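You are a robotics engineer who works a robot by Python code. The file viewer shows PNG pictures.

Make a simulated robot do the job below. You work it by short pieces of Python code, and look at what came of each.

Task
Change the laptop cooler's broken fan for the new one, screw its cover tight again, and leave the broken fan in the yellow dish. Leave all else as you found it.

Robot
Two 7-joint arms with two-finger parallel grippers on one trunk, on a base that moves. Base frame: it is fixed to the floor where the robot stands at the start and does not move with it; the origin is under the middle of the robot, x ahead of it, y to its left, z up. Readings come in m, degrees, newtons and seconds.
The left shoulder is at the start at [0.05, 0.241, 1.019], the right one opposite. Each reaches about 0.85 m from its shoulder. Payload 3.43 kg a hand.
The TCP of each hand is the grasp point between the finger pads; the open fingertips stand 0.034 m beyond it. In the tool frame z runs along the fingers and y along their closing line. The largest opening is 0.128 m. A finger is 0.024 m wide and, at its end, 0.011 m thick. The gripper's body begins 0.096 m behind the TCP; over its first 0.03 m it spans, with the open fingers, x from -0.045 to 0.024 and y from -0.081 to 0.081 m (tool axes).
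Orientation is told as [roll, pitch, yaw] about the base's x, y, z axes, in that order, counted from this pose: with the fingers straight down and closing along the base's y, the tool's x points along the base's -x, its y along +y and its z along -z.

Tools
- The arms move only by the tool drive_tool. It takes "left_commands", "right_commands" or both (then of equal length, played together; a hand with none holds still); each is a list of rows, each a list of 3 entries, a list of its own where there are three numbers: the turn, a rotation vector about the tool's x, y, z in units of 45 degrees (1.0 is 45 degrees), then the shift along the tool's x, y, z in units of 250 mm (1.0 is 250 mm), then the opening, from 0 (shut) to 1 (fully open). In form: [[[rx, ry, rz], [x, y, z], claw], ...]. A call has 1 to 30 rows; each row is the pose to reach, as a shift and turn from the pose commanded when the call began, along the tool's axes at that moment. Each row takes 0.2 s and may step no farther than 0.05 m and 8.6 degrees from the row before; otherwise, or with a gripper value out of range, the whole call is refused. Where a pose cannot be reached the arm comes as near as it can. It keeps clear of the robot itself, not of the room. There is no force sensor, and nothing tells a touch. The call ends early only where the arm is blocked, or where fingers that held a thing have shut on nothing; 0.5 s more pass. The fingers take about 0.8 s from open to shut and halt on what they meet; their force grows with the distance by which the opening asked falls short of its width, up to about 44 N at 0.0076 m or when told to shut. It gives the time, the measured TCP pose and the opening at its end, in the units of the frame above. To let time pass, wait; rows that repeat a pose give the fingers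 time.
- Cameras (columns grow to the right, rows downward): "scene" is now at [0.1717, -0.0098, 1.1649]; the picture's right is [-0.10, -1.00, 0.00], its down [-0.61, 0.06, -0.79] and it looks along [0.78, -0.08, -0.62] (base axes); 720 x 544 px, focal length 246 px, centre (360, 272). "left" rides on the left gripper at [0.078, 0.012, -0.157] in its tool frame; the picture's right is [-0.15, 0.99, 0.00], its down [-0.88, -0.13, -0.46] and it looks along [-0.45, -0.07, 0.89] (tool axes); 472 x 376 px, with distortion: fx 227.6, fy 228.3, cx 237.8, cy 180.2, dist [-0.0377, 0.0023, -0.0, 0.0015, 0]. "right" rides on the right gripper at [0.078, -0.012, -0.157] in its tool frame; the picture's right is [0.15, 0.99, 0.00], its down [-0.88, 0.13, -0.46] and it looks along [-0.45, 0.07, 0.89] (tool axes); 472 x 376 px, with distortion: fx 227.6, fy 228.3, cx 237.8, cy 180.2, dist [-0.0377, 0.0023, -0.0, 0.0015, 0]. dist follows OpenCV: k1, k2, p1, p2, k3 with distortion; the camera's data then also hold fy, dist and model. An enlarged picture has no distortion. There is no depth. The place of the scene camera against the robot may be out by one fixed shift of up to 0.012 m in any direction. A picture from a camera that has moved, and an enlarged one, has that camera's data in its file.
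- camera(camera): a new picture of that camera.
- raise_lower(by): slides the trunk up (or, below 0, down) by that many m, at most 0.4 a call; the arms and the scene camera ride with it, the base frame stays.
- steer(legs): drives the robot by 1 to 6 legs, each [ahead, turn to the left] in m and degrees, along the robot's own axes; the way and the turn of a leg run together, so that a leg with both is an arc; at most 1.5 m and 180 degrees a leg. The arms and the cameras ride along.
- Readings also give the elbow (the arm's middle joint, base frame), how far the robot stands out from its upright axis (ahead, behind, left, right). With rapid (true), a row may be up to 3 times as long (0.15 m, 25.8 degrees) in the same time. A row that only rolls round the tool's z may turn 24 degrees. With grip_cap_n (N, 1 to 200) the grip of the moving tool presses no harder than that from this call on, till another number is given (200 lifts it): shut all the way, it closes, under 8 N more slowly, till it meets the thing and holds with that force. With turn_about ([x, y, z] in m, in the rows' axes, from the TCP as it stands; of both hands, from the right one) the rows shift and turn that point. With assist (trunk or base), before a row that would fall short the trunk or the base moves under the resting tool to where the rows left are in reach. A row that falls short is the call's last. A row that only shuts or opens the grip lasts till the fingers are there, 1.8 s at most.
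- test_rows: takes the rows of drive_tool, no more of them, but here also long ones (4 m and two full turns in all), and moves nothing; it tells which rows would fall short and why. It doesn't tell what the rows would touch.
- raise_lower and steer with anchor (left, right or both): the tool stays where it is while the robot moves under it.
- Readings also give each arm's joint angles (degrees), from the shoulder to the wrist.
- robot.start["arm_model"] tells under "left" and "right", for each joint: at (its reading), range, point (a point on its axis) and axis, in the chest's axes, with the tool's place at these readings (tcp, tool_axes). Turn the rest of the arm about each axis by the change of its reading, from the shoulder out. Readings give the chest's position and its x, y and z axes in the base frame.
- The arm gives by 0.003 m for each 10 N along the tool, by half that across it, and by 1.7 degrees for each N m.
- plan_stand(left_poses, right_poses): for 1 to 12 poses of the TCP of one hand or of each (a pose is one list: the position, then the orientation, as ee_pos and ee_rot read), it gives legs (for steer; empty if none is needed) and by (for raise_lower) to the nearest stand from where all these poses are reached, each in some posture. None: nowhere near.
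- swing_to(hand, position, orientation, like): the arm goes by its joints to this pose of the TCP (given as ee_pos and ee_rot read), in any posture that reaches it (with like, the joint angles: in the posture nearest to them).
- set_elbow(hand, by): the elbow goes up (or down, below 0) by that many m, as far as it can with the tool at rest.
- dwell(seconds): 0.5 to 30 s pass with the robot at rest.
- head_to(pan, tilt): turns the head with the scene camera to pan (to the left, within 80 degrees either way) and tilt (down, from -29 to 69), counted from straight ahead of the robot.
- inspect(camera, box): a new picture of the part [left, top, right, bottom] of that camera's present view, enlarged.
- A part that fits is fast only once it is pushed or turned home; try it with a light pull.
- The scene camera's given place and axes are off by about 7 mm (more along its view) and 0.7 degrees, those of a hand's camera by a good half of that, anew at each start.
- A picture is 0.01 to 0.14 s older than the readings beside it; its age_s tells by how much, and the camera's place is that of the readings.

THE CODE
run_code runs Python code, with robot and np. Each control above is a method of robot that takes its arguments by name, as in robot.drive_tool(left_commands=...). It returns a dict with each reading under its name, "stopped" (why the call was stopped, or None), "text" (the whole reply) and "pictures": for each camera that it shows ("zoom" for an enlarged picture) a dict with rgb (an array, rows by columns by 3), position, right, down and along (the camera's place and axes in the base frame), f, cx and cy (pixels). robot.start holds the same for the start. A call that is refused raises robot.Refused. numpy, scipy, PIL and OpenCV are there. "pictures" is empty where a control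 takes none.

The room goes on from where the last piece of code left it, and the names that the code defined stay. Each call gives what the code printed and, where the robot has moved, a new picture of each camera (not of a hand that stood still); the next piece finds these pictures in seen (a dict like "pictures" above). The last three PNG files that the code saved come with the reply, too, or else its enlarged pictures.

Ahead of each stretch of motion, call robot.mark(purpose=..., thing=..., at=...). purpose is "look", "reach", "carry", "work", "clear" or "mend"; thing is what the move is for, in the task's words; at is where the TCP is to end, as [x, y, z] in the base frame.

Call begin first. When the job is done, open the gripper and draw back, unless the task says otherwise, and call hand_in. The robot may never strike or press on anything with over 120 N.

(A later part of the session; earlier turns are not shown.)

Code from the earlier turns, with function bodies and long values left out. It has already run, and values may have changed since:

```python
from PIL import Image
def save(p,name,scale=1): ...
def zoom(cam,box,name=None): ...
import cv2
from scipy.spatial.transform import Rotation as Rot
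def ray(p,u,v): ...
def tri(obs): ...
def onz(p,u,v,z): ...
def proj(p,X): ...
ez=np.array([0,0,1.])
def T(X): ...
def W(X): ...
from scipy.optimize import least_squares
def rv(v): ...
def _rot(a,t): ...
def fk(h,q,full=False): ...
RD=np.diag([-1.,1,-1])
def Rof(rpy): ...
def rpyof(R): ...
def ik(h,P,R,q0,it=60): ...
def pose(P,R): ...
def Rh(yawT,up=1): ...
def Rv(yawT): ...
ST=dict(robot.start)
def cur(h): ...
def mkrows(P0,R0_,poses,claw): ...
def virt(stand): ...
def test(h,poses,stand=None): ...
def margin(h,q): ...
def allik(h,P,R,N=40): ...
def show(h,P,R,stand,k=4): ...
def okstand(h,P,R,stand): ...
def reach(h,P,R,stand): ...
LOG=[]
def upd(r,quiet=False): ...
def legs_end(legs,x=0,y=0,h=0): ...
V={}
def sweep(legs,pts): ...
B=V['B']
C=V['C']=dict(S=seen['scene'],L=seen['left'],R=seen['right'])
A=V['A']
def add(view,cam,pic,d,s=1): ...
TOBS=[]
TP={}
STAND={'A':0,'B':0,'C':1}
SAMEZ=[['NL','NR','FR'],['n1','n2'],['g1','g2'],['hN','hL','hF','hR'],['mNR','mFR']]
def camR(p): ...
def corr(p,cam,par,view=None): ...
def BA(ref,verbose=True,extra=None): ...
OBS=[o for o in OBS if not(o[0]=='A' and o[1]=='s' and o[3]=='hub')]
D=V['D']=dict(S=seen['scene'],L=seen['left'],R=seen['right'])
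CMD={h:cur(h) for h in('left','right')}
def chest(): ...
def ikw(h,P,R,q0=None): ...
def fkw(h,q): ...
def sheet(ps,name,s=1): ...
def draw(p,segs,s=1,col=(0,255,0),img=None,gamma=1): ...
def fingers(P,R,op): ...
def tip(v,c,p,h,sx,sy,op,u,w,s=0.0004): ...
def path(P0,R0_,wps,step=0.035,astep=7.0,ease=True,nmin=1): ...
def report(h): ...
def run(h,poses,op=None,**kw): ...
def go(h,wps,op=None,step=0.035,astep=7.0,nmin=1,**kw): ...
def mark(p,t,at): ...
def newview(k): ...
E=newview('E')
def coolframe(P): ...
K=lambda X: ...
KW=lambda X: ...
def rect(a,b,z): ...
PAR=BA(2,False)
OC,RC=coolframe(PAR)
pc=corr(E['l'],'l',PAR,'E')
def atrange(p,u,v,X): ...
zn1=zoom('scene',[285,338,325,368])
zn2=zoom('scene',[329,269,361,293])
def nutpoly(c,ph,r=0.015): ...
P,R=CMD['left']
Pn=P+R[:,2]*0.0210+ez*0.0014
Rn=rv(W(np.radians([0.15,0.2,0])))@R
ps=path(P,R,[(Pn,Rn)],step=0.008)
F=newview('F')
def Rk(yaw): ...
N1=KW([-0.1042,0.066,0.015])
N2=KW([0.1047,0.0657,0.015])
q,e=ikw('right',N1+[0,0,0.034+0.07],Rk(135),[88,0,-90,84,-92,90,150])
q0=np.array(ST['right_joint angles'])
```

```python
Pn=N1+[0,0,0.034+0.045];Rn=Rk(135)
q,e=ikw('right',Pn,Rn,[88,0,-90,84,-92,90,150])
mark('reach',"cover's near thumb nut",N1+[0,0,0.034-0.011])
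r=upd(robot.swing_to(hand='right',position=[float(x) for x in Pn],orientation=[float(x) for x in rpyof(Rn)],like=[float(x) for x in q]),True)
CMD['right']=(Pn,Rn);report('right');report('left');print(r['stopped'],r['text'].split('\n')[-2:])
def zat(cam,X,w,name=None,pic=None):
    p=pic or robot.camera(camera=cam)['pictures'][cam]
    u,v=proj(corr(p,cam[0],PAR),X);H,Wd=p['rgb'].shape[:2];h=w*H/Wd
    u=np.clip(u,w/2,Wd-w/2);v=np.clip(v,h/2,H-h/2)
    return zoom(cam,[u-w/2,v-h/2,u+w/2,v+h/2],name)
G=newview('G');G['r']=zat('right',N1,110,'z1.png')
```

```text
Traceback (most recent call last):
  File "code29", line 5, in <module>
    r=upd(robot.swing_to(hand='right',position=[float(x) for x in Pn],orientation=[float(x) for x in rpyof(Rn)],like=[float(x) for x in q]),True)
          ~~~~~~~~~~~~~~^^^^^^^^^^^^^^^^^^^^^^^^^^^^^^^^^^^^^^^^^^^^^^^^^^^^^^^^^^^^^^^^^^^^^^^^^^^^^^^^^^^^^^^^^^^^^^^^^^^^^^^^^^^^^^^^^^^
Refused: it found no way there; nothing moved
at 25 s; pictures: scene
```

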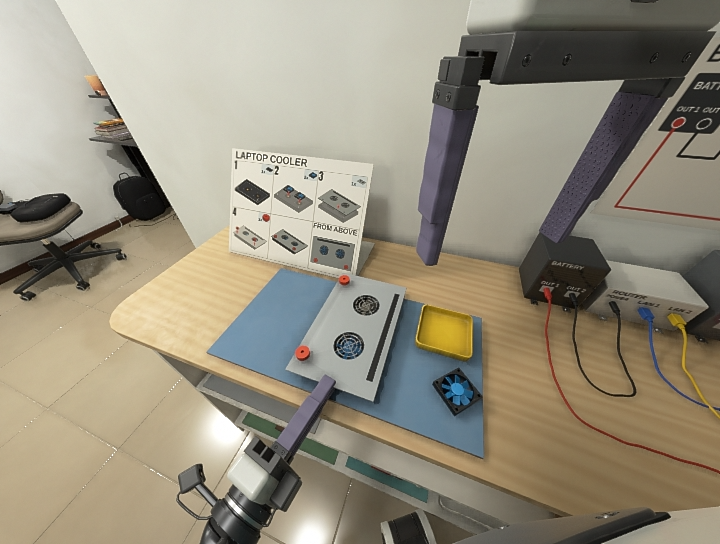

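```python
def zat(cam,X,w,name=None,pic=None):
    p=pic or robot.camera(camera=cam)['pictures'][cam]
    u,v=proj(corr(p,cam[0],PAR),X);H,Wd=p['rgb'].shape[:2];h=w*H/Wd
    u=np.clip(u,w/2,Wd-w/2);v=np.clip(v,h/2,H-h/2)
    return zoom(cam,[u-w/2,v-h/2,u+w/2,v+h/2],name)
P,R=cur('right')
print(test('right',[(P,R@rv([0,0,np.radians(a)])) for a in range(20,301,20)])['text'])
for via in ([0.70,0.0,1.12],[0.75,0.05,1.1],[0.68,0.1,1.1],[0.72,0.1,1.2]):
    ps=path(P,R,[(W(via),R),(N1+[0,0,0.1],R)]);print(via,test('right',ps)['text'])
def dev(q0,q1):
    a=fkw('right',q0)[0];b=fkw('right',q1)[0];d=[];z=[]
    for s in np.linspace(0,1,21):
        p=fkw('right',q0+(q1-q0)*s)[0];u=np.clip((p-a)@(b-a)/((b-a)@(b-a)),0,1);d.append([np.linalg.norm(p-a-u*(b-a)),np.linalg.norm(p-a-s*(b-a))]);z.append(p[2])
    return np.max(d,0).round(3),round(min(z)-b[2],3)
for Nn,yaw in((N1,135),(N2,105)):
  for s0 in ([88,0,-90,84,-92,90,150],[70,0,-65,84,-112,105,150],[110,0,-120,84,-62,70,150],[88,0,-90,84,88,-90,-20],[88,80,90,84,88,90,150]):
    q,e=ikw('right',Nn+[0,0,0.08],Rk(yaw),s0);print(q.round(),round(e,4),dev(q0,q))
```

```text
right hand would fall short: row 10, 11, 12, 13, 14, 15 (row 10: joint 6, 7 at its end (1 is at the shoulder); short by 0.001 m and 90.0 degrees; another posture of the arm reaches the last pose; with assist the robot looks for a place from which the rows are in reach)
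[0.7, 0.0, 1.12] right hand would fall short: row 10, 11, 12, 13, 14 (row 10: joint 1, 2 at its end (1 is at the shoulder); short by 0.025 m and 0.0 degrees; another posture of the arm reaches the last pose; with assist the robot looks for a place from which the rows are in reach)
[0.75, 0.05, 1.1] right hand would fall short: row 9, 10, 11, 12, 13, 14, 15 (row 9: joint 1, 2 at its end (1 is at the shoulder); short by 0.011 m and 0.0 degrees; another posture of the arm reaches the last pose; with assist the robot looks for a place from which the rows are in reach)
[0.68, 0.1, 1.1] right hand would fall short: row 5, 6, 7, 8, 9, 10, 11, 12, 13 (row 5: joint 2 at its end (1 is at the shoulder); short by 0.004 m and 0.0 degrees; another posture of the arm reaches the last pose; with assist the robot looks for a place from which the rows are in reach)
[0.72, 0.1, 1.2] right hand would fall short: row 5, 6, 7, 8, 9, 10, 11, 12, 13, 14, 15, 16 (row 5: joint 2 at its end (1 is at the shoulder); short by 0.03 m and 0.0 degrees; another posture of the arm reaches the last pose; with assist the robot looks for a place from which the rows are in reach)
[ 91.   9. -87.  91. -89.  93. 161.] 0.0001 (array([0.211, 0.259]), np.float64(0.0))
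[  72.    4.  -64.   91. -109.  114.  157.] 0.0 (array([0.254, 0.293]), np.float64(-0.02))
[ 117.    4. -116.   91.  -62.   68.  154.] 0.0 (array([0.162, 0.219]), np.float64(0.0))
[ 91.   9. -87.  91.  91. -93. -19.] 0.0001 (array([0.383, 0.466]), np.float64(0.0))
[-65. 146.  70. 117. -75.  63. 156.] 0.1178 (array([0.032, 0.032]), np.float64(0.0))
[ 92.  11. -88.  53. -90.  93. 151.] 0.0001 (array([0.278, 0.29 ]), np.float64(-0.028))
[  80.    7.  -60.   53. -116.  105.  148.] 0.0 (array([0.316, 0.329]), np.float64(-0.037))
[ 107.    6. -123.   52.  -57.   78.  146.] 0.0 (array([0.231, 0.243]), np.float64(-0.033))
[ 92.  11. -88.  52.  90. -93. -29.] 0.0001 (array([0.501, 0.516]), np.float64(-0.021))
[-65. 146.  61.  91. -70.  64. 158.] 0.1078 (array([0.03, 0.03]), np.float64(0.0))
at 25 s; pictures: scene
```

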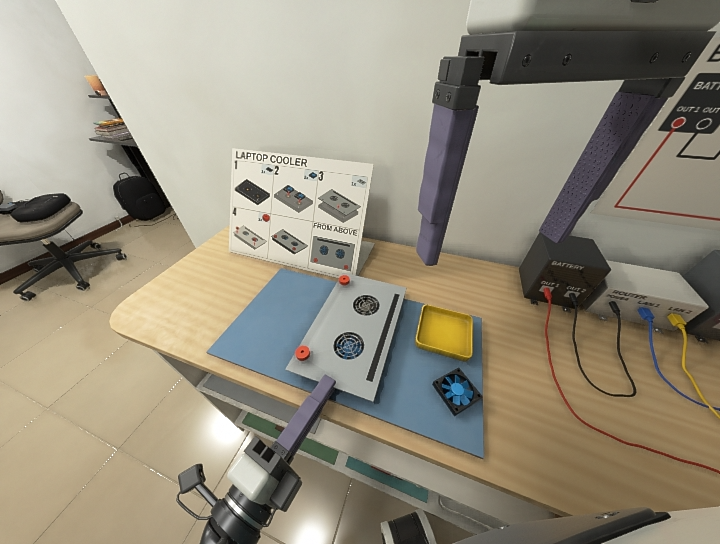

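```python
print(robot.test_rows(right_commands=[[[0,0,a/45],[0,0,0],1] for a in range(20,291,20)])['text'])
Pn=N1+[0,0,0.034+0.045];Rn=Rk(135)
q,e=ikw('right',Pn,Rn,[114,4,-113,91,-65,70,154]);print(q,dev(q0,q))
mark('reach',"cover's near thumb nut",N1+[0,0,0.034-0.011])
r=upd(robot.swing_to(hand='right',position=[float(x) for x in Pn],orientation=[float(x) for x in rpyof(Rn)],like=[float(x) for x in q]),True)
CMD['right']=(Pn,Rn);report('right');report('left');print(r['stopped'],r['text'].split('\n')[-2:])
G=newview('G');G['r']=zat('right',N1,110,'z1.png')
```

```text
every row is in reach
[ 114.1406    4.9869 -113.5866   91.1172  -64.7727   70.1006  155.1687] (array([0.167, 0.223]), np.float64(0.0))
Traceback (most recent call last):
  File "code31", line 6, in <module>
    r=upd(robot.swing_to(hand='right',position=[float(x) for x in Pn],orientation=[float(x) for x in rpyof(Rn)],like=[float(x) for x in q]),True)
          ~~~~~~~~~~~~~~^^^^^^^^^^^^^^^^^^^^^^^^^^^^^^^^^^^^^^^^^^^^^^^^^^^^^^^^^^^^^^^^^^^^^^^^^^^^^^^^^^^^^^^^^^^^^^^^^^^^^^^^^^^^^^^^^^^
Refused: it found no way there; nothing moved
at 25 s; pictures: scene
```

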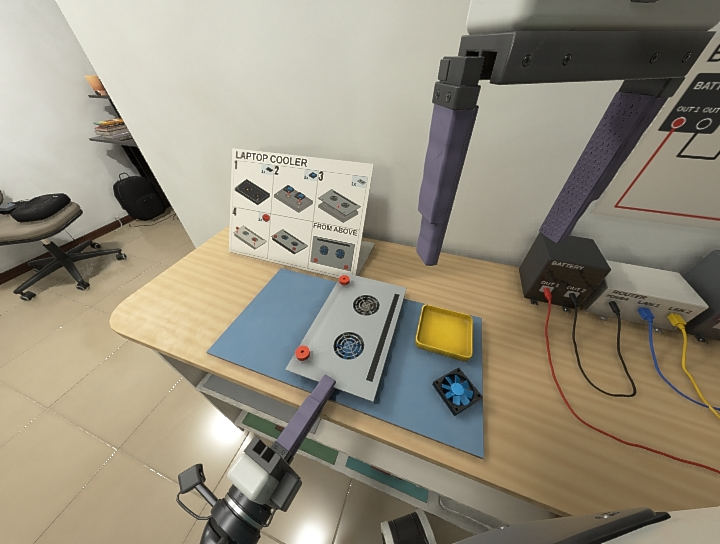

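```python
P,R=cur('right');cands=[]
for f in (1,0.85,0.7,0.5):
    Pi=P+(Pn-P)*f
    for s0 in ([114,4,-113,91,-65,70,154],[130,0,-125,91,-52,58,150]):
        for yaw in (135,):
            q,e=ikw('right',Pi,Rk(yaw),s0);print(f,yaw,q.round(),round(e,4),dev(q0,q));cands.append((f,Pi,Rk(yaw),q,e,dev(q0,q)[0][1]))
```

```text
1 135 [ 114.    5. -114.   91.  -65.   70.  155.] 0.0001 (array([0.167, 0.223]), np.float64(0.0))
1 135 [ 124.   -1. -126.   91.  -50.   60.  148.] 0.0 (array([0.146, 0.204]), np.float64(0.0))
0.85 135 [ 119.   12. -112.   99.  -63.   72.  156.] 0.0 (array([0.153, 0.204]), np.float64(0.0))
0.85 135 [ 130.    6. -125.   99.  -49.   62.  148.] 0.0 (array([0.135, 0.187]), np.float64(0.0))
0.7 135 [ 124.   19. -110.  105.  -60.   75.  155.] 0.0 (array([0.142, 0.188]), np.float64(0.0))
0.7 135 [ 136.   13. -124.  105.  -48.   65.  146.] 0.0 (array([0.127, 0.172]), np.float64(0.0))
0.5 135 [ 130.   28. -108.  110.  -56.   81.  153.] 0.0 (array([0.135, 0.171]), np.float64(0.0))
0.5 135 [ 143.   22. -123.  110.  -45.   71.  144.] 0.0001 (array([0.122, 0.157]), np.float64(0.0))
at 25 s; pictures: none, as the robot has not moved
```

```python
mark('reach',"cover's near thumb nut",N1+[0,0,0.034-0.011])
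for i in (4,6):
    f,Pi,Ri,q,e,d=cands[i]
    try:
        r=upd(robot.swing_to(hand='right',position=[float(x) for x in Pi],orientation=[float(x) for x in rpyof(Ri)],like=[float(x) for x in q]),True)
        CMD['right']=(Pi,Ri);report('right');report('left');print(r['stopped'],r['text'].split('\n')[-2:]);break
    except robot.Refused as ex: print(i,ex)
```

```text
4 it found no way there; nothing moved
6 it found no way there; nothing moved
at 25 s; pictures: scene
```

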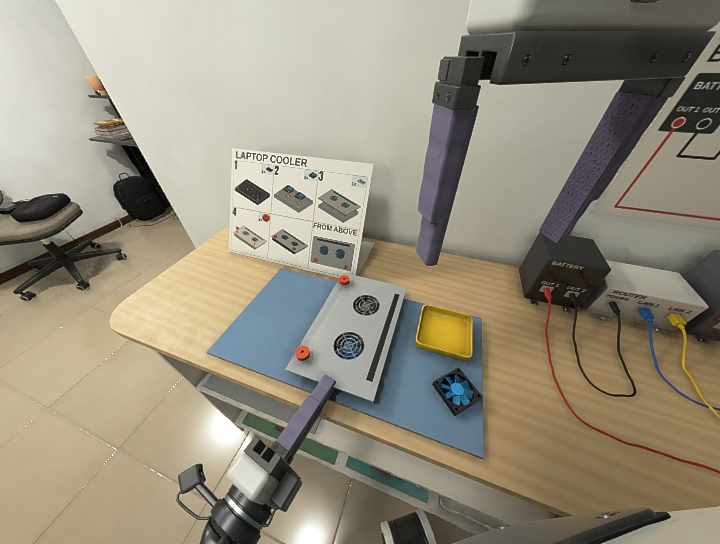

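```python
def tryswing(h,P,R,q):
    try:
        r=upd(robot.swing_to(hand=h,position=[float(x) for x in P],orientation=[float(x) for x in rpyof(R)],**({} if q is None else dict(like=[float(x) for x in q]))),True)
        CMD[h]=(P,R);report('right');report('left');print(r['stopped'],r['text'].split('\n')[-2:]);return True
    except robot.Refused as ex: print(ex);return False
mark('reach',"cover's near thumb nut",N1+[0,0,0.034-0.011])
Pi=cands[4][1]
for yaw in (-120,-45,30):
    q,e=ikw('right',Pi,Rk(yaw),[124,19,-110,105,-60,75,155-(yaw+225)]);print(yaw,q.round(),e)
    if tryswing('right',Pi,Rk(yaw),q): break
```

```text
-120 [ 124.   19. -110.  105.  -60.   75.   50.] 3.3303967926220595e-05
it found no way there; nothing moved
-45 [ 124.   19. -110.  105.  -60.   75.  -25.] 3.3182363049310404e-05
it found no way there; nothing moved
30 [ 124.   19. -110.  105.  -60.   75. -100.] 3.302241398386839e-05
it found no way there; nothing moved
at 25 s; pictures: scene
```

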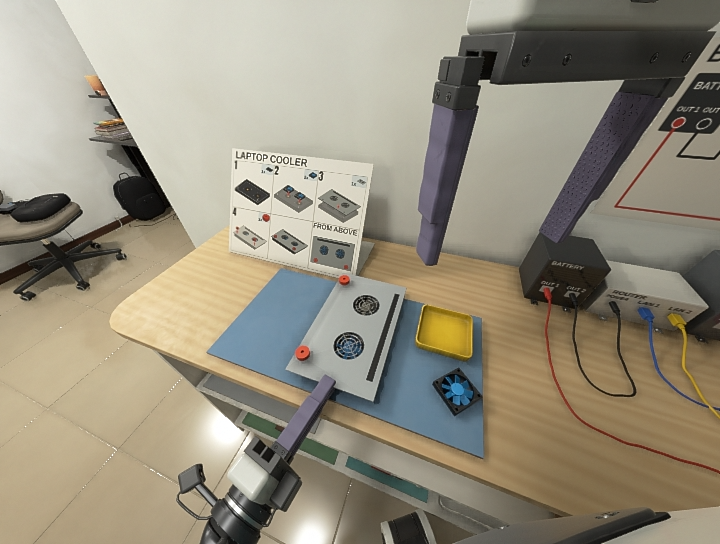

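```python
mark('reach',"cover's near thumb nut",N1+[0,0,0.034-0.011])
ok=tryswing('right',N1+[0,0,0.034+0.07],Rk(135),None)
if not ok: ok=tryswing('right',Pi,Rk(30),None)
```

```text
it found no way there; nothing moved
it found no way there; nothing moved
at 25 s; pictures: scene
```

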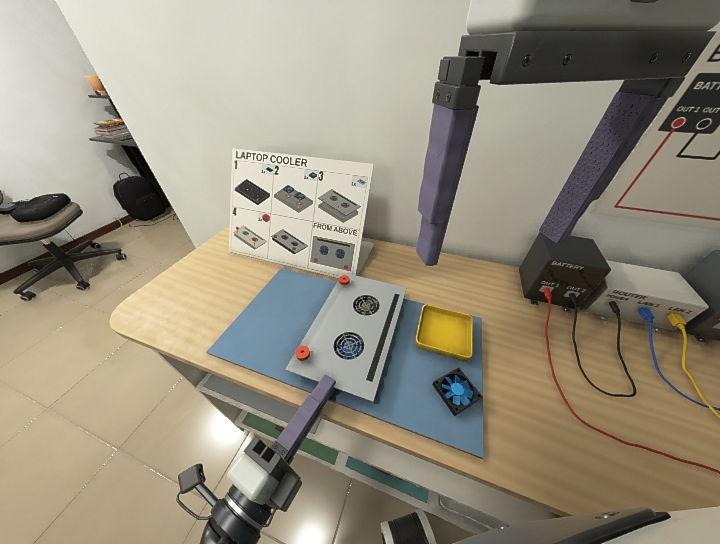

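```python
o,Q=chest();P,R=CMD['right'];goalP=N1+[0,0,0.034+0.045]
res=[]
for y in (-0.30,-0.36,-0.42,-0.48,-0.55):
  for x in (0.24,0.30,0.38):
    for z in (0.93,1.0):
        via=o+Q@[x,y,0];via[2]=z
        ps=path(P,R,[(via,R),(goalP,R)],step=0.045)
        if len(ps)>30: ps=ps[1::2]+[ps[-1]]
        t=test('right',ps)['text'];res.append((x,y,z,t));print(x,y,z,T(via).round(2),t[t.find('('):][:90] if 'short' in t else t)
```

```text
0.24 -0.3 0.93 [ 0.61 -0.16  0.93] (row 6: joint 4 at its end (1 is at the shoulder); short by 0.032 m and 0.0 degrees; anoth
0.24 -0.3 1.0 [ 0.61 -0.16  1.  ] (row 7: joint 4 at its end (1 is at the shoulder); short by 0.017 m and 0.0 degrees; anoth
0.3 -0.3 0.93 [ 0.66 -0.12  0.93] (row 14: joint 1, 2 at its end (1 is at the shoulder); short by 0.018 m and 0.0 degrees; a
0.3 -0.3 1.0 [ 0.66 -0.12  1.  ] (row 13: joint 1, 2 at its end (1 is at the shoulder); short by 0.014 m and 0.0 degrees; a
0.38 -0.3 0.93 [ 0.72 -0.08  0.93] (row 13: joint 1, 2 at its end (1 is at the shoulder); short by 0.021 m and 0.0 degrees; a
0.38 -0.3 1.0 [ 0.72 -0.08  1.  ] (row 12: joint 1, 2 at its end (1 is at the shoulder); short by 0.016 m and 0.0 degrees; a
0.24 -0.36 0.93 [ 0.64 -0.21  0.93] (row 11: joint 4 at its end (1 is at the shoulder); short by 0.015 m and 0.0 degrees; anot
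0.24 -0.36 1.0 [ 0.64 -0.21  1.  ] every row is in reach
0.3 -0.36 0.93 [ 0.69 -0.18  0.93] (row 17: joint 1, 2 at its end (1 is at the shoulder); short by 0.014 m and 0.0 degrees; a
0.3 -0.36 1.0 [ 0.69 -0.18  1.  ] (row 16: joint 1, 2 at its end (1 is at the shoulder); short by 0.01 m and 0.0 degrees; an
0.38 -0.36 0.93 [ 0.76 -0.13  0.93] (row 16: joint 1, 2 at its end (1 is at the shoulder); short by 0.018 m and 0.0 degrees; a
0.38 -0.36 1.0 [ 0.76 -0.13  1.  ] (row 15: joint 1, 2 at its end (1 is at the shoulder); short by 0.012 m and 0.0 degrees; a
0.24 -0.42 0.93 [ 0.67 -0.26  0.93] every row is in reach
0.24 -0.42 1.0 [ 0.67 -0.26  1.  ] every row is in reach
0.3 -0.42 0.93 [ 0.72 -0.23  0.93] every row is in reach
0.3 -0.42 1.0 [ 0.72 -0.23  1.  ] every row is in reach
0.38 -0.42 0.93 [ 0.79 -0.18  0.93] (row 19: joint 1, 2 at its end (1 is at the shoulder); short by 0.02 m and 0.0 degrees; an
0.38 -0.42 1.0 [ 0.79 -0.18  1.  ] (row 18: joint 1, 2 at its end (1 is at the shoulder); short by 0.012 m and 0.0 degrees; a
0.24 -0.48 0.93 [ 0.7  -0.31  0.93] (row 23: joint 1, 2 at its end (1 is at the shoulder); short by 0.008 m and 0.0 degrees; a
0.24 -0.48 1.0 [ 0.7  -0.31  1.  ] every row is in reach
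0.3 -0.48 0.93 [ 0.75 -0.28  0.93] every row is in reach
0.3 -0.48 1.0 [ 0.75 -0.28  1.  ] every row is in reach
0.38 -0.48 0.93 [ 0.82 -0.23  0.93] (row 22: joint 1, 2 at its end (1 is at the shoulder); short by 0.018 m and 0.0 degrees; a
0.38 -0.48 1.0 [ 0.82 -0.23  1.  ] (row 21: joint 1, 2 at its end (1 is at the shoulder); short by 0.013 m and 0.0 degrees; a
0.24 -0.55 0.93 [ 0.74 -0.37  0.93] (row 10: joint 7 at its end (1 is at the shoulder); short by 0.005 m and 0.0 degrees; anot
0.24 -0.55 1.0 [ 0.74 -0.37  1.  ] (row 11: joint 6, 7 at its end (1 is at the shoulder); short by 0.019 m and 0.0 degrees; a
0.3 -0.55 0.93 [ 0.79 -0.33  0.93] (row 11: joint 7 at its end (1 is at the shoulder); short by 0.009 m and 0.0 degrees; anot
0.3 -0.55 1.0 [ 0.79 -0.33  1.  ] (row 11: joint 7 at its end (1 is at the shoulder); short by 0.016 m and 0.0 degrees; anot
0.38 -0.55 0.93 [ 0.86 -0.29  0.93] (row 11: joint 7 at its end (1 is at the shoulder); short by 0.011 m and 0.0 degrees; anot
0.38 -0.55 1.0 [ 0.86 -0.29  1.  ] (row 11: joint 7 at its end (1 is at the shoulder); short by 0.018 m and 0.0 degrees; anot
at 25 s; pictures: scene
```

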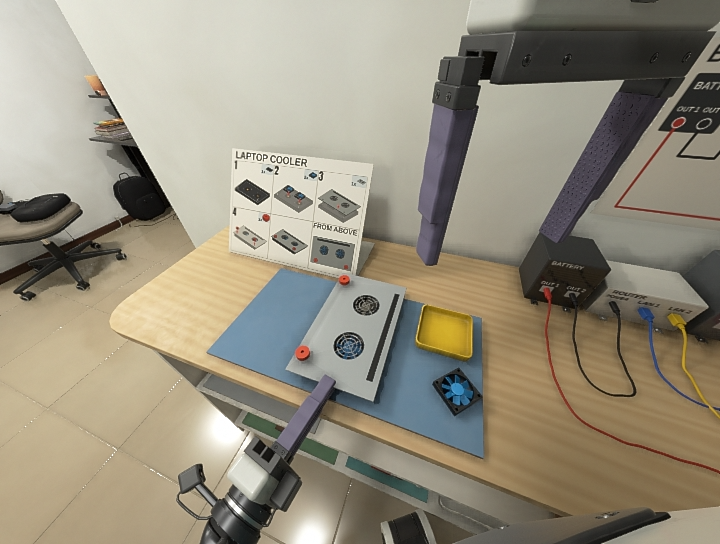

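```python
def mkrows(P0,R0_,poses,claw):
    rows=[];prev=np.zeros(3)
    for i,(P,R) in enumerate(poses):
        c=claw[i] if hasattr(claw,'__len__') else claw
        v=Rot.from_matrix(R0_.T@R).as_rotvec();a=np.linalg.norm(v)
        if a>1e-6: v=min((v*(a+k*2*np.pi)/a for k in(-1,0,1)),key=lambda w:np.linalg.norm(w-prev))
        prev=v
        rows.append([[float(x) for x in v/np.radians(45)],[float(x) for x in R0_.T@(P-P0)/0.25],float(c)])
    return rows
def yawk(R): 
    M=RC.T@R@RD;return np.degrees(np.arctan2(M[1,0],M[0,0]))
P,R=CMD['right'];via=o+Q@[0.25,-0.395,0];via[2]=1.0
y0=yawk(R)
ps=path(P,R,[(via,R),(goalP,R)],step=0.045,nmin=30)
ps=[(p,Rk(y0-8.45*(i+1))) for i,(p,_) in enumerate(ps)]
t=test('right',ps)['text'];print(len(ps),y0,yawk(ps[-1][1]),t)
if 'every' in t:
    mark('reach',"cover's near thumb nut",N1+[0,0,0.034-0.011])
    run('right',ps,list(np.linspace(0.128,0.042,12))+[0.042]*18);report('left')
    G=newview('G');G['r']=zat('right',N1,110,'z1.png')
```

```text
30 33.55697058792691 140.0569705879269 right hand would fall short: row 26, 27, 28, 29, 30 (row 26: joint 1, 2 at its end (1 is at the shoulder); short by 0.017 m and 4.0 degrees; another posture of the arm reaches the last pose; with assist the robot looks for a place from which the rows are in reach)
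at 25 s; pictures: scene
```

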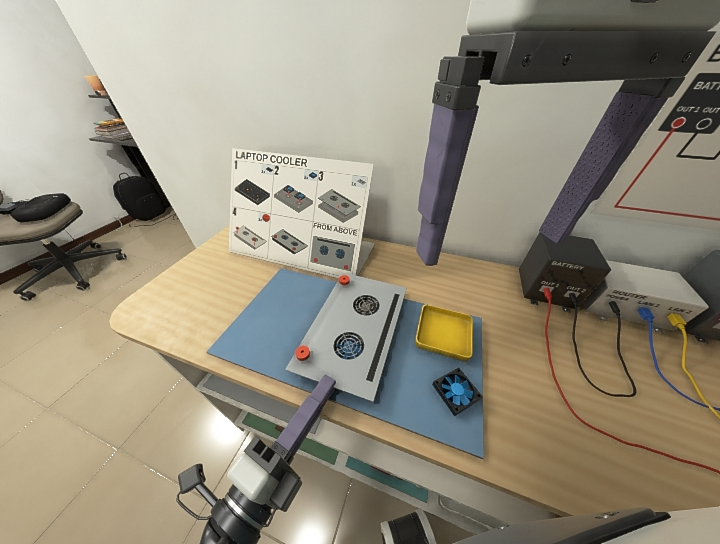

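```python
def curve(x,y,z):
    via=o+Q@[x,y,0];via[2]=z
    ps=path(P,R,[(via,R),(goalP,R)],step=0.047,nmin=30)
    return [(p,Rk(y0-8.45*(i+1))) for i,(p,_) in enumerate(ps)][:30]
for z in (0.96,1.0,1.05):
  for y in (-0.37,-0.40,-0.43,-0.46,-0.49):
    out=[]
    for x in (0.20,0.23,0.26,0.29):
        t=test('right',curve(x,y,z))['text'];out.append('OK' if 'every' in t else t[t.find('(')+1:][:19])
    print(z,y,out)
```

```text
0.96 -0.37 ['row 9: joint 4 at i', 'row 15: joint 4 at ', 'row 26: joint 1, 2 ', 'OK']
0.96 -0.4 ['row 14: joint 4 at ', 'OK', 'row 26: joint 1, 2 ', 'row 26: joint 1, 2 ']
0.96 -0.43 ['row 18: joint 4 at ', 'OK', 'OK', 'row 26: joint 1, 2 ']
0.96 -0.46 ['OK', 'OK', 'OK', 'OK']
0.96 -0.49 ['OK', 'OK', 'OK', 'OK']
1.0 -0.37 ['row 11: joint 4 at ', 'row 26: joint 1, 2 ', 'row 26: joint 1, 2 ', 'row 26: joint 1, 2 ']
1.0 -0.4 ['row 16: joint 4 at ', 'OK', 'row 26: joint 1, 2 ', 'row 26: joint 1, 2 ']
1.0 -0.43 ['row 19: joint 4 at ', 'OK', 'OK', 'row 26: joint 1, 2 ']
1.0 -0.46 ['OK', 'OK', 'OK', 'OK']
1.0 -0.49 ['OK', 'OK', 'OK', 'OK']
1.05 -0.37 ['row 15: joint 4 at ', 'OK', 'row 26: joint 1, 2 ', 'row 26: joint 1, 2 ']
1.05 -0.4 ['row 18: joint 4 at ', 'OK', 'row 26: joint 1, 2 ', 'row 26: joint 1, 2 ']
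1.05 -0.43 ['row 27: joint 1, 2 ', 'OK', 'OK', 'OK']
1.05 -0.46 ['OK', 'OK', 'OK', 'OK']
1.05 -0.49 ['OK', 'OK', 'OK', 'OK']
at 25 s; pictures: scene
```

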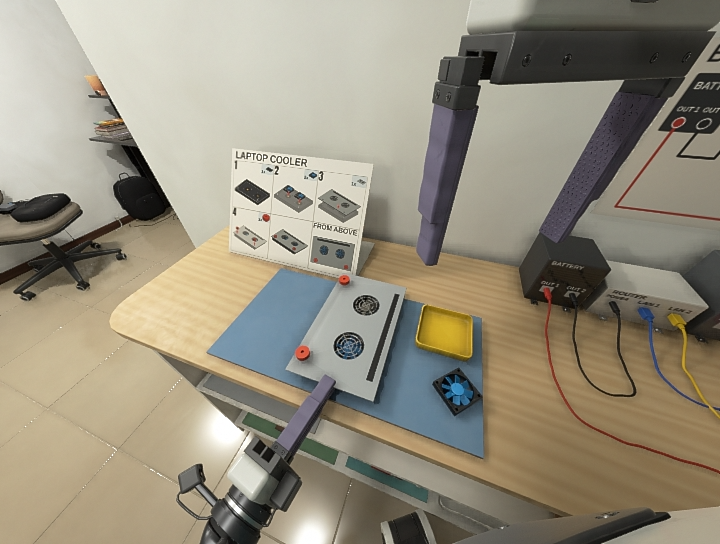

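```python
ps=curve(0.235,-0.45,1.02)
t=test('right',ps)['text'];print(len(ps),t)
if 'every' in t:
    mark('reach',"cover's near thumb nut",N1+[0,0,0.034-0.011])
    run('right',ps,list(np.linspace(0.128,0.042,12))+[0.042]*18);report('left')
    G=newview('G');G['r']=zat('right',N1,110,'z1.png')
```

```text
30 every row is in reach
NOTE ["right joints allow a turn about the tool's z of: [20.0, -320.0]"]
right t 31.6 T [0.5816 0.212  0.9289] err mm [ 0.3 -0.3 -0.2] deg [ 0.28  0.02 -0.2 ] open 0.0421 q [85.0, 8.3, -79.5, 91.1, -94.9, 99.7, 155.6] chest z 1.1384
left t 31.6 T [0.5219 0.149  0.8343] err mm [-1.7 -1.  -0.1] deg [-0.09  0.09 -0.1 ] open 0.0023 q [11.8, 45.7, -79.2, 121.3, -86.3, -35.5, 19.6] chest z 1.1384
at 32 s; pictures: scene, right, z1.png
```

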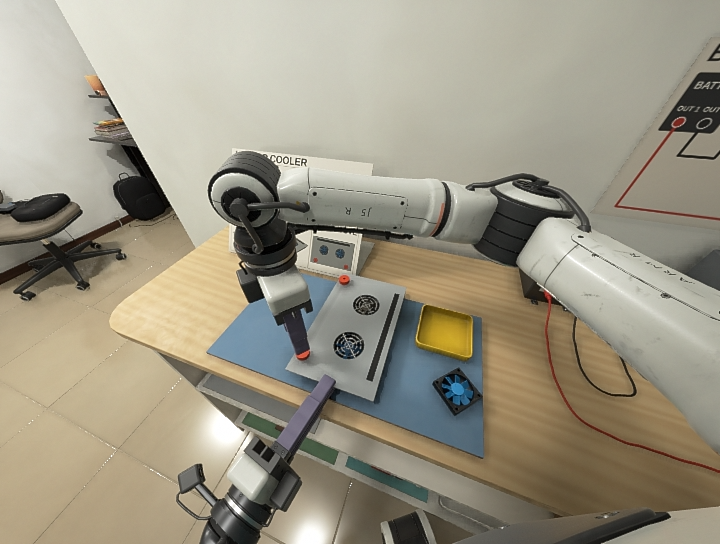

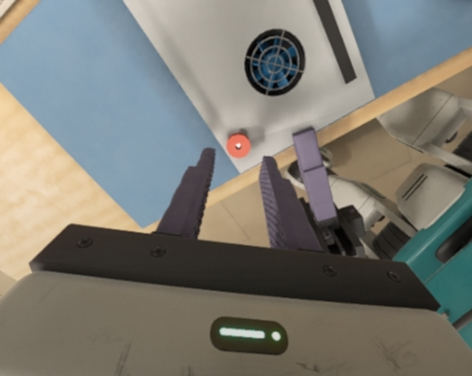

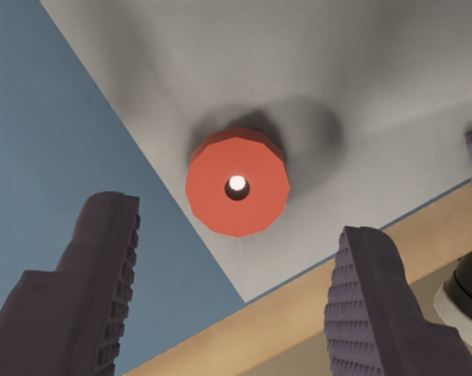

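```python
from scipy.spatial import ConvexHull
from scipy import ndimage as ndi
def nutverts(c,ph,Rn=None):
    Rn=RC if Rn is None else Rn
    a=np.radians(ph+np.arange(12)*30);r=0.013/np.cos(np.radians(15));ring=np.c_[r*np.cos(a),r*np.sin(a),0*a]
    return c+np.r_[ring,ring-[0,0,0.01]]@Rn.T
def redcontour(p,near):
    im=cv2.resize(np.asarray(p['rgb']).astype('float32'),None,fx=3,fy=3,interpolation=cv2.INTER_CUBIC)
    d=im[...,0]-im[...,1]-0.6*(im[...,1]-im[...,2]).clip(0)
    u,v=(np.array(near)*3).astype(int);thr=0.42*np.percentile(d[max(v-60,0):v+60,max(u-60,0):u+60],80)
    cs,_=cv2.findContours((d>thr).astype('uint8'),cv2.RETR_EXTERNAL,cv2.CHAIN_APPROX_NONE)
    c=max([c for c in cs if len(c)>100],key=lambda c:cv2.pointPolygonTest(c,(float(u),float(v)),True))
    return (c[::4,0]+.5)/3-.5
def fitnut(pcs,c0,ph0=0,freez=False):
    cons=[redcontour(p,proj(p,c0-[0,0,0.003])) for p in pcs]
    def res(x):
        c=c0+np.r_[x[:2],x[3] if freez else 0]*1e-3;out=[]
        for p,con in zip(pcs,cons):
            eq=ConvexHull(proj(p,nutverts(c,x[2]))).equations;out.append((con@eq[:,:2].T+eq[:,2]).max(1))
        return np.r_[np.concatenate(out),x[3]*1e-3]
    s=min((least_squares(res,least_squares(res,[0,0,ph0+d,0],loss='soft_l1').x,loss='cauchy',f_scale=0.6) for d in(0,10,-10)),key=lambda s:s.cost)
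    c=c0+np.r_[s.x[:2],s.x[3] if freez else 0]*1e-3
    return c,(s.x[2]+15)%30-15,float((np.abs(s.fun)<1).mean())
def nutsegs(c,ph):
    v=nutverts(c,ph);return [np.r_[v[:12],v[:1]],np.r_[v[12:],v[12:13]]]
pr=corr(G['r'],'r',PAR)
c,ph,fr=fitnut([pr],N1);print(K(c),ph,fr,K(onz(pr,237,187,N1[2])),K(onz(pr,246,303,OC[2])))
c2,ph,fr=fitnut([pr],N1,freez=True);print(K(c2),ph,fr)
P,R=cur('right');print('in tool',(c-P)@R)
G['r2']=zoom('right',[200,20,380,165],'z2.png')
Image.fromarray(draw(pr,nutsegs(c,ph)+fingers(P,R,.0433),2)).save('z1.png')
```

```text
[-0.1043  0.0659  0.015 ] -0.6998017432253008 0.701195219123506 [-0.1039  0.0656  0.015 ] [-0.1393  0.0844  0.    ]
[-0.1049  0.0664  0.0129] -0.019911256561552904 0.7290836653386454
in tool [-0.0001  0.0004  0.0788]
at 32 s; pictures: z2.png, z1.png
```

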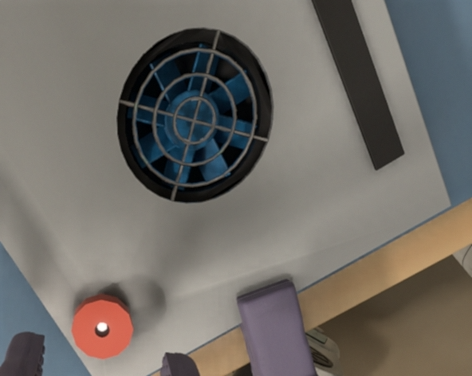

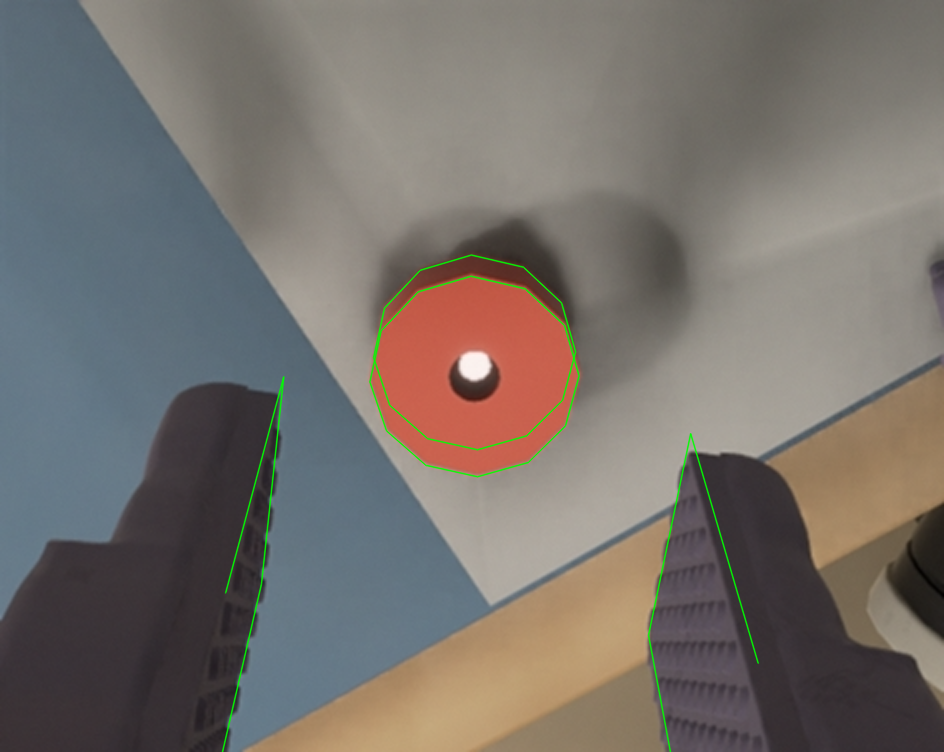

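```python
for v,k,h in(('G','r','right'),('B','rightf1','right'),('D','r','right'),('B','leftf1','left'),('D','lf','left'),('E','l','left'),('F','l','left')):
    P,R=TP[v][h];p=V[v][k];print(v,k,(p['position']-P)@R,(R.T@camR(p))[:,2],p['f'],p['cx'],p['cy'])
r=robot.camera(camera='right');print(r['text']);print(r['pictures']['right']['position'],G['r']['position'],seen['right']['position'] if 'right' in seen else None)
print(PAR['mr'][:3],np.degrees(PAR['mr'][3:]))
```

```text
G r [ 0.0758 -0.0118 -0.1568] [-0.4491  0.0692  0.8908] 970.1 234.5 331.1
B rightf1 [ 0.0779 -0.0114 -0.1559] [-0.4508  0.0669  0.8901] 1303.7 804.3 293.9
D r [ 0.0778 -0.0117 -0.1559] [-0.4529  0.0688  0.8889] 653.1 120.5 208.9
B leftf1 [ 0.0768  0.0108 -0.1558] [-0.4509 -0.0657  0.8902] 1306.5 805.0 206.9
D lf [ 0.0783  0.0118 -0.1564] [-0.4519 -0.0663  0.8896] 1337.3 252.8 265.7
E l [ 0.0773  0.0127 -0.1577] [-0.4513 -0.0684  0.8898] 982.6 304.6 705.6
F l [ 0.0796  0.0105 -0.1562] [-0.4531 -0.0668  0.8889] 852.4 267.2 692.3
taken
[ 0.6668 -0.0517  1.0855] [ 0.6668 -0.0517  1.0855] [ 0.6668 -0.0517  1.0855]
[ 0.0005 -0.001  -0.0046] [ 0.237  -0.2004  0.0032]
at 32 s; pictures: none, as the robot has not moved
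```

```python
TP['A']={h:(np.array(robot.start[h+'_ee_pos']),Rof(robot.start[h+'_ee_rot'])) for h in('left','right')}
lc=[l for l in LOG if l.get('time')==16.5][0];TP['C']={h:(np.array(lc[h+'_ee_pos']),Rof(lc[h+'_ee_rot'])) for h in('left','right')}
MNT={}
for h,vs in(('right','ABCDG'),('left','ABCDEF')):
    Rs=[TP[v][h][1].T@camR(V[v][h[0]]) for v in vs];ts=np.array([(V[v][h[0]]['position']-TP[v][h][0])@TP[v][h][1] for v in vs])
    MNT[h]=(np.array([0.078,0.012 if h=='left' else -0.012,-0.157]),Rot.from_matrix(Rs).mean().as_matrix());print(h,ts.mean(0),ts.std(0),'\n',MNT[h][1])
def toolfromcam(p,h):
    R=camR(p)@MNT[h][1].T;return p['position']-R@MNT[h][0],R
for v,h in(('E','left'),('F','left'),('G','right')):
    Pc,Rc_=V[v]['cmd'][h];P1,R1=toolfromcam(V[v][h[0]],h);P2,R2=TP[v][h]
    print(v,'cam-cmd',T(P1-Pc)*1e3,np.degrees(T(Rot.from_matrix(R1@Rc_.T).as_rotvec())),'ee-cmd',T(P2-Pc)*1e3,np.degrees(T(Rot.from_matrix(R2@Rc_.T).as_rotvec())))
for v in 'AB': print(v,V[v]['r']['position'],V[v]['s']['position'],V[v]['r']['along'],V[v]['s']['along'])
for v in 'DEF': print(v,V[v]['s']['position'],V[v]['s']['along'])
print(seen['scene']['position'],seen['scene']['along'])
```

```text
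right [ 0.0774 -0.0114 -0.1562] [0.0009 0.0009 0.0009] 
 [[ 0.1465 -0.8803 -0.4513]
 [ 0.9892  0.1297  0.068 ]
 [-0.0013 -0.4564  0.8898]]
left [ 0.078   0.0118 -0.1568] [0.0009 0.0009 0.0008] 
 [[-0.1464 -0.8799 -0.4521]
 [ 0.9892 -0.1301 -0.0671]
 [ 0.0002 -0.4571  0.8894]]
E cam-cmd [-0.6624 -1.7277  0.1274] [-0.0584 -0.2546 -0.0499] ee-cmd [ 0.0529 -1.2671 -0.3   ] [-0.1556 -0.2753 -0.0997]
F cam-cmd [-0.4203  0.509  -1.5677] [-0.0463  0.0367 -0.1671] ee-cmd [-1.4442 -0.7683 -0.1   ] [-0.0927  0.0946 -0.0997]
G cam-cmd [-1.3907  0.5687 -0.5827] [ 0.1365 -0.0352 -0.1975] ee-cmd [ 0.2571 -0.2922 -0.2419] [ 0.2821  0.0207 -0.2003]
A [ 0.2383 -0.2098  1.1977] [ 0.1717 -0.0098  1.1649] [ 0.4517  0.0664 -0.8897] [ 0.7836 -0.0759 -0.6166]
B [ 0.2384 -0.2094  1.318 ] [ 0.1717 -0.0098  1.2849] [ 0.4509  0.0661 -0.8901] [ 0.7836 -0.0759 -0.6166]
D [ 0.382  -0.0971  1.2779] [ 0.7421 -0.0037 -0.6703]
E [ 0.382  -0.0971  1.2778] [ 0.7422 -0.0038 -0.6702]
F [ 0.3822 -0.0971  1.2777] [ 0.742  -0.0038 -0.6704]
[ 0.3822 -0.0972  1.2772] [ 0.742  -0.0038 -0.6704]
at 32 s; pictures: none, as the robot has not moved
```

```python
def BA(ref=2,verbose=True,extra=None):
    x0={};sg={}
    for c in 'slr':
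        x0['m'+c]=np.zeros(6);sg['m'+c]=np.array([.004,.004,.006]+[np.radians(.45)]*3)*(1 if c=='s' else .6)
    x0['sh']=np.zeros(3);sg['sh']=np.ones(3)*.005
    for v,c,p,*_ in OBS:
        if 'v'+v+c in x0: continue
        if c=='s': x0['v'+v+c]=np.zeros(6);sg['v'+v+c]=np.array([.0002]*3+[np.radians(.02)]*3)*(1 if STAND[v]==2 else 3)
        else:
            h='left' if c=='l' else 'right';P1,R1=toolfromcam(p,h);P2,R2=TP[v][h]
            x0['v'+v+c]=np.r_[P2+R2@MNT[h][0]-p['position'],Rot.from_matrix(R2@R1.T).as_rotvec()]/2;sg['v'+v+c]=np.array([.0005]*3+[np.radians(.06)]*3)
    for s in set(STAND.values())-{ref}: x0['st%d'%s]=np.zeros(3);sg['st%d'%s]=np.array([.0005,.0005,np.radians(.05)])
    names=sorted({o[3] for o in OBS})
    for n in names:
        ob=[(o[2],o[4],o[5]) for o in OBS if o[3]==n]
        x0[n]=tri(ob)[0] if len(ob)>1 else onz(*ob[0],0.84);sg[n]=np.ones(3)*.1
    keys=list(x0);ix=np.cumsum([0]+[len(x0[k]) for k in keys]);X0=np.concatenate([x0[k] for k in keys]);SG=np.concatenate([sg[k] for k in keys])
    un=lambda x:{k:x[ix[i]:ix[i+1]] for i,k in enumerate(keys)}
    def res(y):
        par=un(X0+y*SG);r=[];cache={}
        for v,c,p,n,u,w in OBS:
            if id(p) not in cache: cache[id(p)]=corr(p,c,par,v)
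            r.append((proj(cache[id(p)],par[n])-[u,w])/0.7)
        for v,c,p,h,xt,u,w,s in TOBS:
            own=(c==h[0]);pc=corr(p,c,par,None if own else v);P,R=toolfromcam(p if own else V[v][h[0]],h);X=P+R@xt
            if not own and 'v'+v+h[0] in par: X=X+par['v'+v+h[0]][:3]
            r.append((proj(pc,X)-[u,w])*np.linalg.norm(X-pc['position'])/p['f']/s)
        for g in SAMEZ:
            z=np.array([par[n][2] for n in g if n in par]);r.append((z-z.mean())/.0002)
        if extra: r.append(extra(par))
        r.append(y);return np.concatenate(r)
    s=least_squares(res,np.zeros(len(X0)),method='lm')
    par=un(X0+s.x*SG);sd=un(np.sqrt(np.diag(np.linalg.inv(s.jac.T@s.jac)))*SG)
    if verbose:
        e=s.fun[:2*len(OBS)].reshape(-1,2)*.7;print('rms px',np.sqrt((e**2).mean()).round(2),[(o[0],o[1],o[3],x.round(1)) for o,x in zip(OBS,e) if np.abs(x).max()>1.8])
        if TOBS: print('tool res',s.fun[2*len(OBS):2*len(OBS)+2*len(TOBS)].round(1))
        for k in ('ms','ml','mr'): print(k,par[k][:3],np.degrees(par[k][3:]).round(2),'sd',sd[k][:3],np.degrees(sd[k][3:]).round(2))
        print('sh',par['sh'])
    return par
add('G','r',G['r'],dict(n1=(237,187),NL=(245.5,302.5)))
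add('G','r',G['r2'],dict(g1=(195,120),NR=(451,206)))
tip('G','r',G['r'],'right',1,-1,.0421,139.5,196.5,.0003);tip('G','r',G['r'],'right',1,1,.0421,345,226,.0003)
PAR=BA();OC,RC=coolframe(PAR);print(T(OC))
for n in('NL','NR','FL','FR','n1','n2','g1','g2','tNL','mNR','hub'):print(n,K(PAR[n]))
def intool(p,h):
    """picture with its camera given in the hand's own tool frame"""
    q=dict(p);t,M=MNT[h];q.update(position=t,right=M[:,0],down=M[:,1],along=M[:,2]);return corr(q,h[0],PAR)
def placed(p,h,P,R):
    q=intool(p,h);q['position']=P+R@q['position']
    for k in('right','down','along'): q[k]=R@q[k]
    return q
def besttool(v,h):
    p=V[v][h[0]];w=PAR['v'+v+h[0]];R=rv(w[3:])@camR(p)@MNT[h][1].T;return p['position']+w[:3]-R@MNT[h][0],R
Pb,Rb=besttool('G','right');print('tool',K(Pb),'cmd',K(CMD['right'][0]),np.degrees(T(Rot.from_matrix(Rb@CMD['right'][1].T).as_rotvec())))
N1=PAR['n1'].copy();N2=PAR['n2'].copy()
Pg=N1+[0,0,0.034-0.0115]
print(test('right',[(Pg,Rk(135))]+[(Pg,Rk(135+a)) for a in range(22,331,22)])['text'])
```

```text
rms px 0.5 [('C', 'l', 'NL', array([2.5, 0.1])), ('C', 'l', 'tNL', array([-2. , -0.8]))]
tool res [-0.5  0.1  1.1  0.1 -0.8 -0.1 -0.6  0.1  0.3 -0.7  0.3 -0.2 -0.5  0.3 -0.5  0.3  0.9 -0.4  0.3 -0.3 -1.1  0.1  0.5  0.7 -0.3 -0.5 -0.7 -0.2 -0.   0.4  1.
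  0.3 -0.6 -0.6]
ms [0.0011 0.0038 0.0052] [-0.3   0.    0.64] sd [0.0029 0.0018 0.002 ] [0.07 0.08 0.06]
ml [ 0.0016 -0.      0.0029] [-0.23 -0.3  -0.31] sd [0.0003 0.0003 0.0004] [0.08 0.07 0.07]
mr [ 0.0011 -0.0013 -0.0037] [ 0.25 -0.27  0.03] sd [0.0004 0.0003 0.0004] [0.08 0.08 0.07]
sh [-0.0052 -0.0021 -0.0011]
[0.6849 0.1441 0.8346]
NL [-0.1387  0.0847  0.    ]
NR [-0.1388 -0.0846 -0.    ]
FL [0.1386 0.0842 0.0001]
FR [ 0.1389 -0.0843 -0.0001]
n1 [-0.1038  0.0659  0.015 ]
n2 [0.1048 0.0656 0.0151]
g1 [-0.0541 -0.0079 -0.001 ]
g2 [ 0.0555 -0.0079 -0.0009]
tNL [-0.1242  0.0844 -0.0239]
mNR [-0.1512 -0.2647 -0.0282]
hub [-0.0654 -0.2184 -0.0129]
tool [-0.1052  0.0669  0.0944] cmd [-0.1045  0.0667  0.0945] [ 0.2005 -0.0003 -0.1811]
every row is in reach
at 32 s; pictures: scene
```

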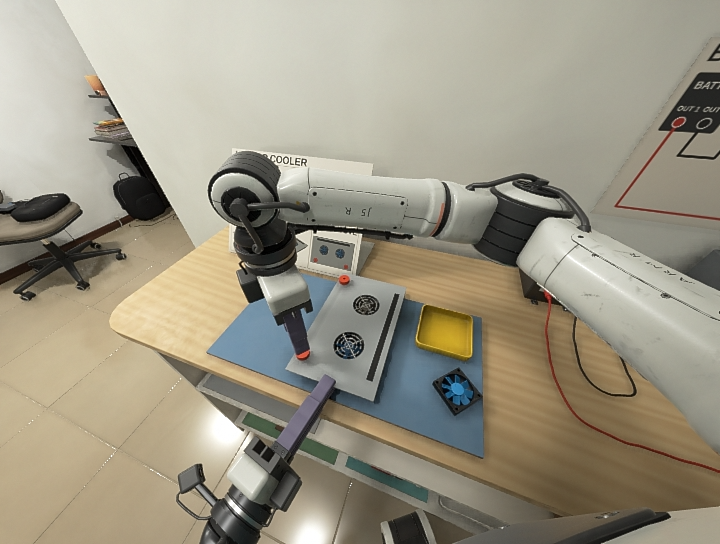

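```python
OFF=np.array([0.0007,-0.0002,0])@RC.T
ROFF=rv(W(np.radians([-0.2,0,0.18])))
def Rr(yaw): return ROFF@Rk(yaw)
Pg=N1+[0,0,0.034-0.0115]+OFF
mark('reach',"cover's near thumb nut",Pg)
go('right',[(Pg,Rr(135))],step=0.018)
def nutintool(name='z1.png',z=0.0225,freez=False):
    p=zoom('right',[188,138,288,218]);pt=placed(p,'right',np.zeros(3),Rk(0))
    c,ph,fr=fitnut([pt],np.array([0,0,-z]),15,freez)
    if name: Image.fromarray(draw(pt,nutsegs(c,ph)+[np.array([0,0,-z])],2)).save(name)
    print('nut in tool mm',(c@Rk(0)*1e3).round(2),'phase',round(ph,1),round(fr,2));return p,c@Rk(0)
nutintool()
H=newview('H');H['l']=zoom('left',[200,15,300,95],'z2.png');H['s']=zoom('scene',[270,265,440,405],'z3.png')
```

```text
NOTE ["right joints allow a turn about the tool's z of: [20.0, -330.0]"]
right t 32.7 T [0.582  0.2116 0.872 ] err mm [-0.8  0.2 -0.1] deg [ 0.06  0.   -0.05] open 0.0421 q [79.8, 8.9, -83.6, 90.8, -100.0, 94.9, 159.6] chest z 1.1384
nut in tool mm [ 0.01  0.56 22.5 ] phase 14.6 0.76
at 33 s; pictures: scene, right, z1.png, z2.png, z3.png
```

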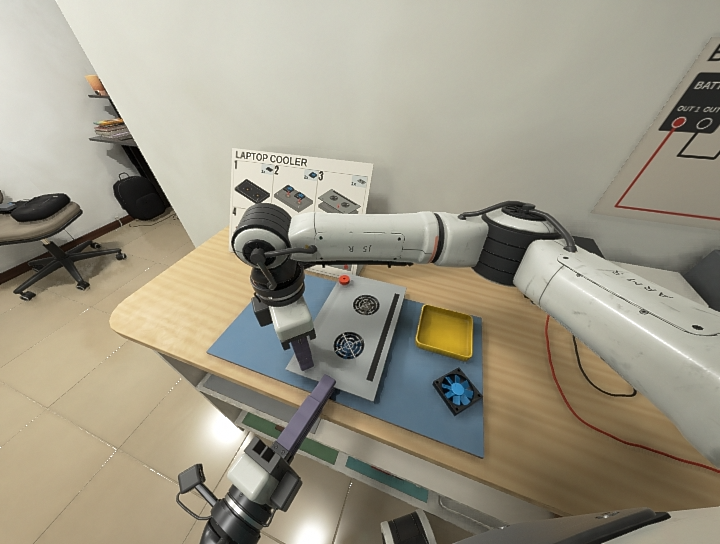

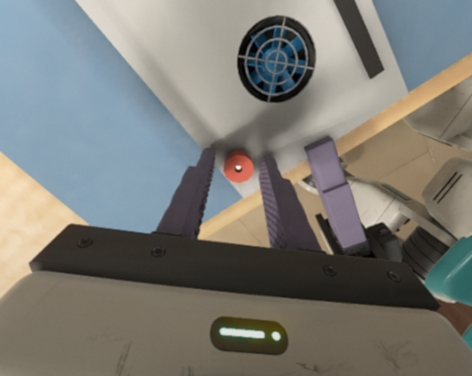

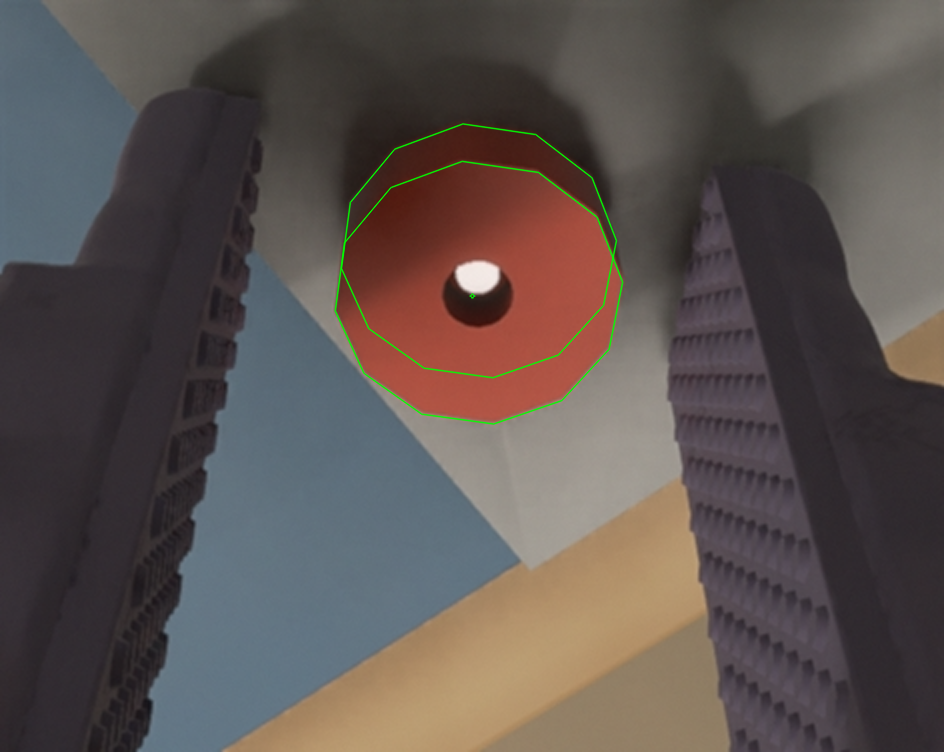

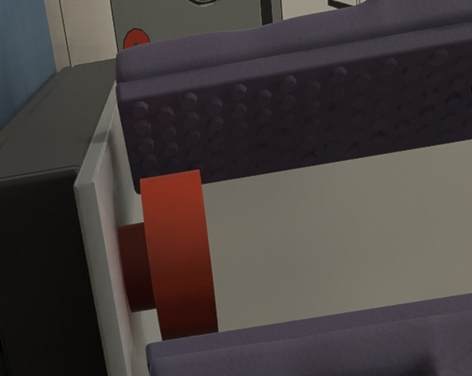

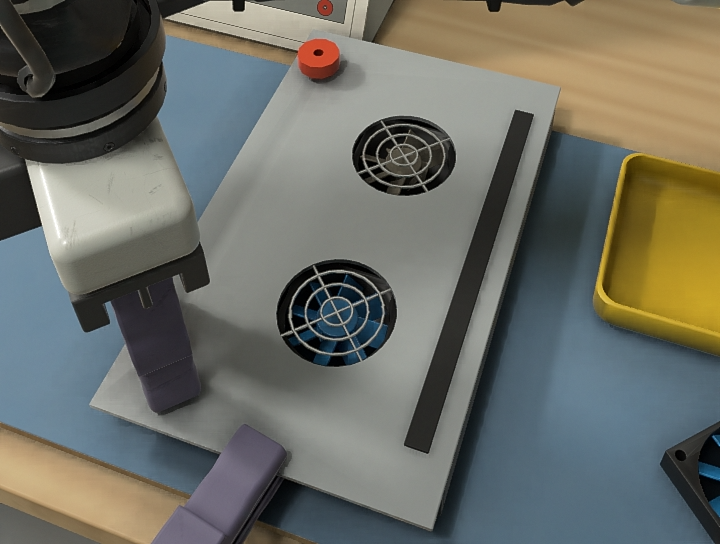

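```python
def turn(deg,dz=0,step=22,op=None,first=None,**kw):
    """deg>0: anticlockwise from above, about the tool's own axis"""
    P,R=CMD['right'];a=[]
    if first: a=list(np.cumsum(first))
    a0=a[-1] if a else 0;n=int(np.ceil((abs(deg)-a0)/step));a+=list(np.linspace(a0,abs(deg),n+1)[1:])
    ps=[(P-R[:,2]*dz*x/abs(deg),R@rv([0,0,-np.sign(deg)*np.radians(x)])) for x in a]
    return run('right',ps,op,**kw)
P,R=CMD['right'];G1=P+R@[0,0.0005,0]
mark('work',"cover's near thumb nut",G1)
run('right',[(G1,R)],0)
try: turn(180,0.0005,first=[8,14])
except robot.Refused as ex: print(ex)
nutintool()
I=newview('I');I['l']=zoom('left',[200,15,300,95],'z2.png');I['s']=zoom('scene',[270,265,440,405],'z3.png')
```

```text
NOTE ["right joints allow a turn about the tool's z of: [20.0, -330.0]"]
right t 33.7 T [0.5825 0.2102 0.8724] err mm [ 0.  -0.7  0.3] deg [ 0.13  0.07 -0.05] open 0.0258 q [79.8, 9.1, -83.6, 91.1, -100.0, 94.9, 159.7] chest z 1.1384
NOTE ["right joints allow a turn about the tool's z of: [200.0, -150.0]"]
right t 36.1 T [0.582  0.2115 0.8729] err mm [-0.4  0.5  0.3] deg [0.27 0.21 0.25] open 0.0258 q [85.1, 9.3, -89.7, 91.1, -94.8, 89.5, -19.8] chest z 1.1384
nut in tool mm [-0.66 -0.2  22.5 ] phase 14.8 0.75
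at 36 s; pictures: scene, right, z1.png, z2.png, z3.png
```

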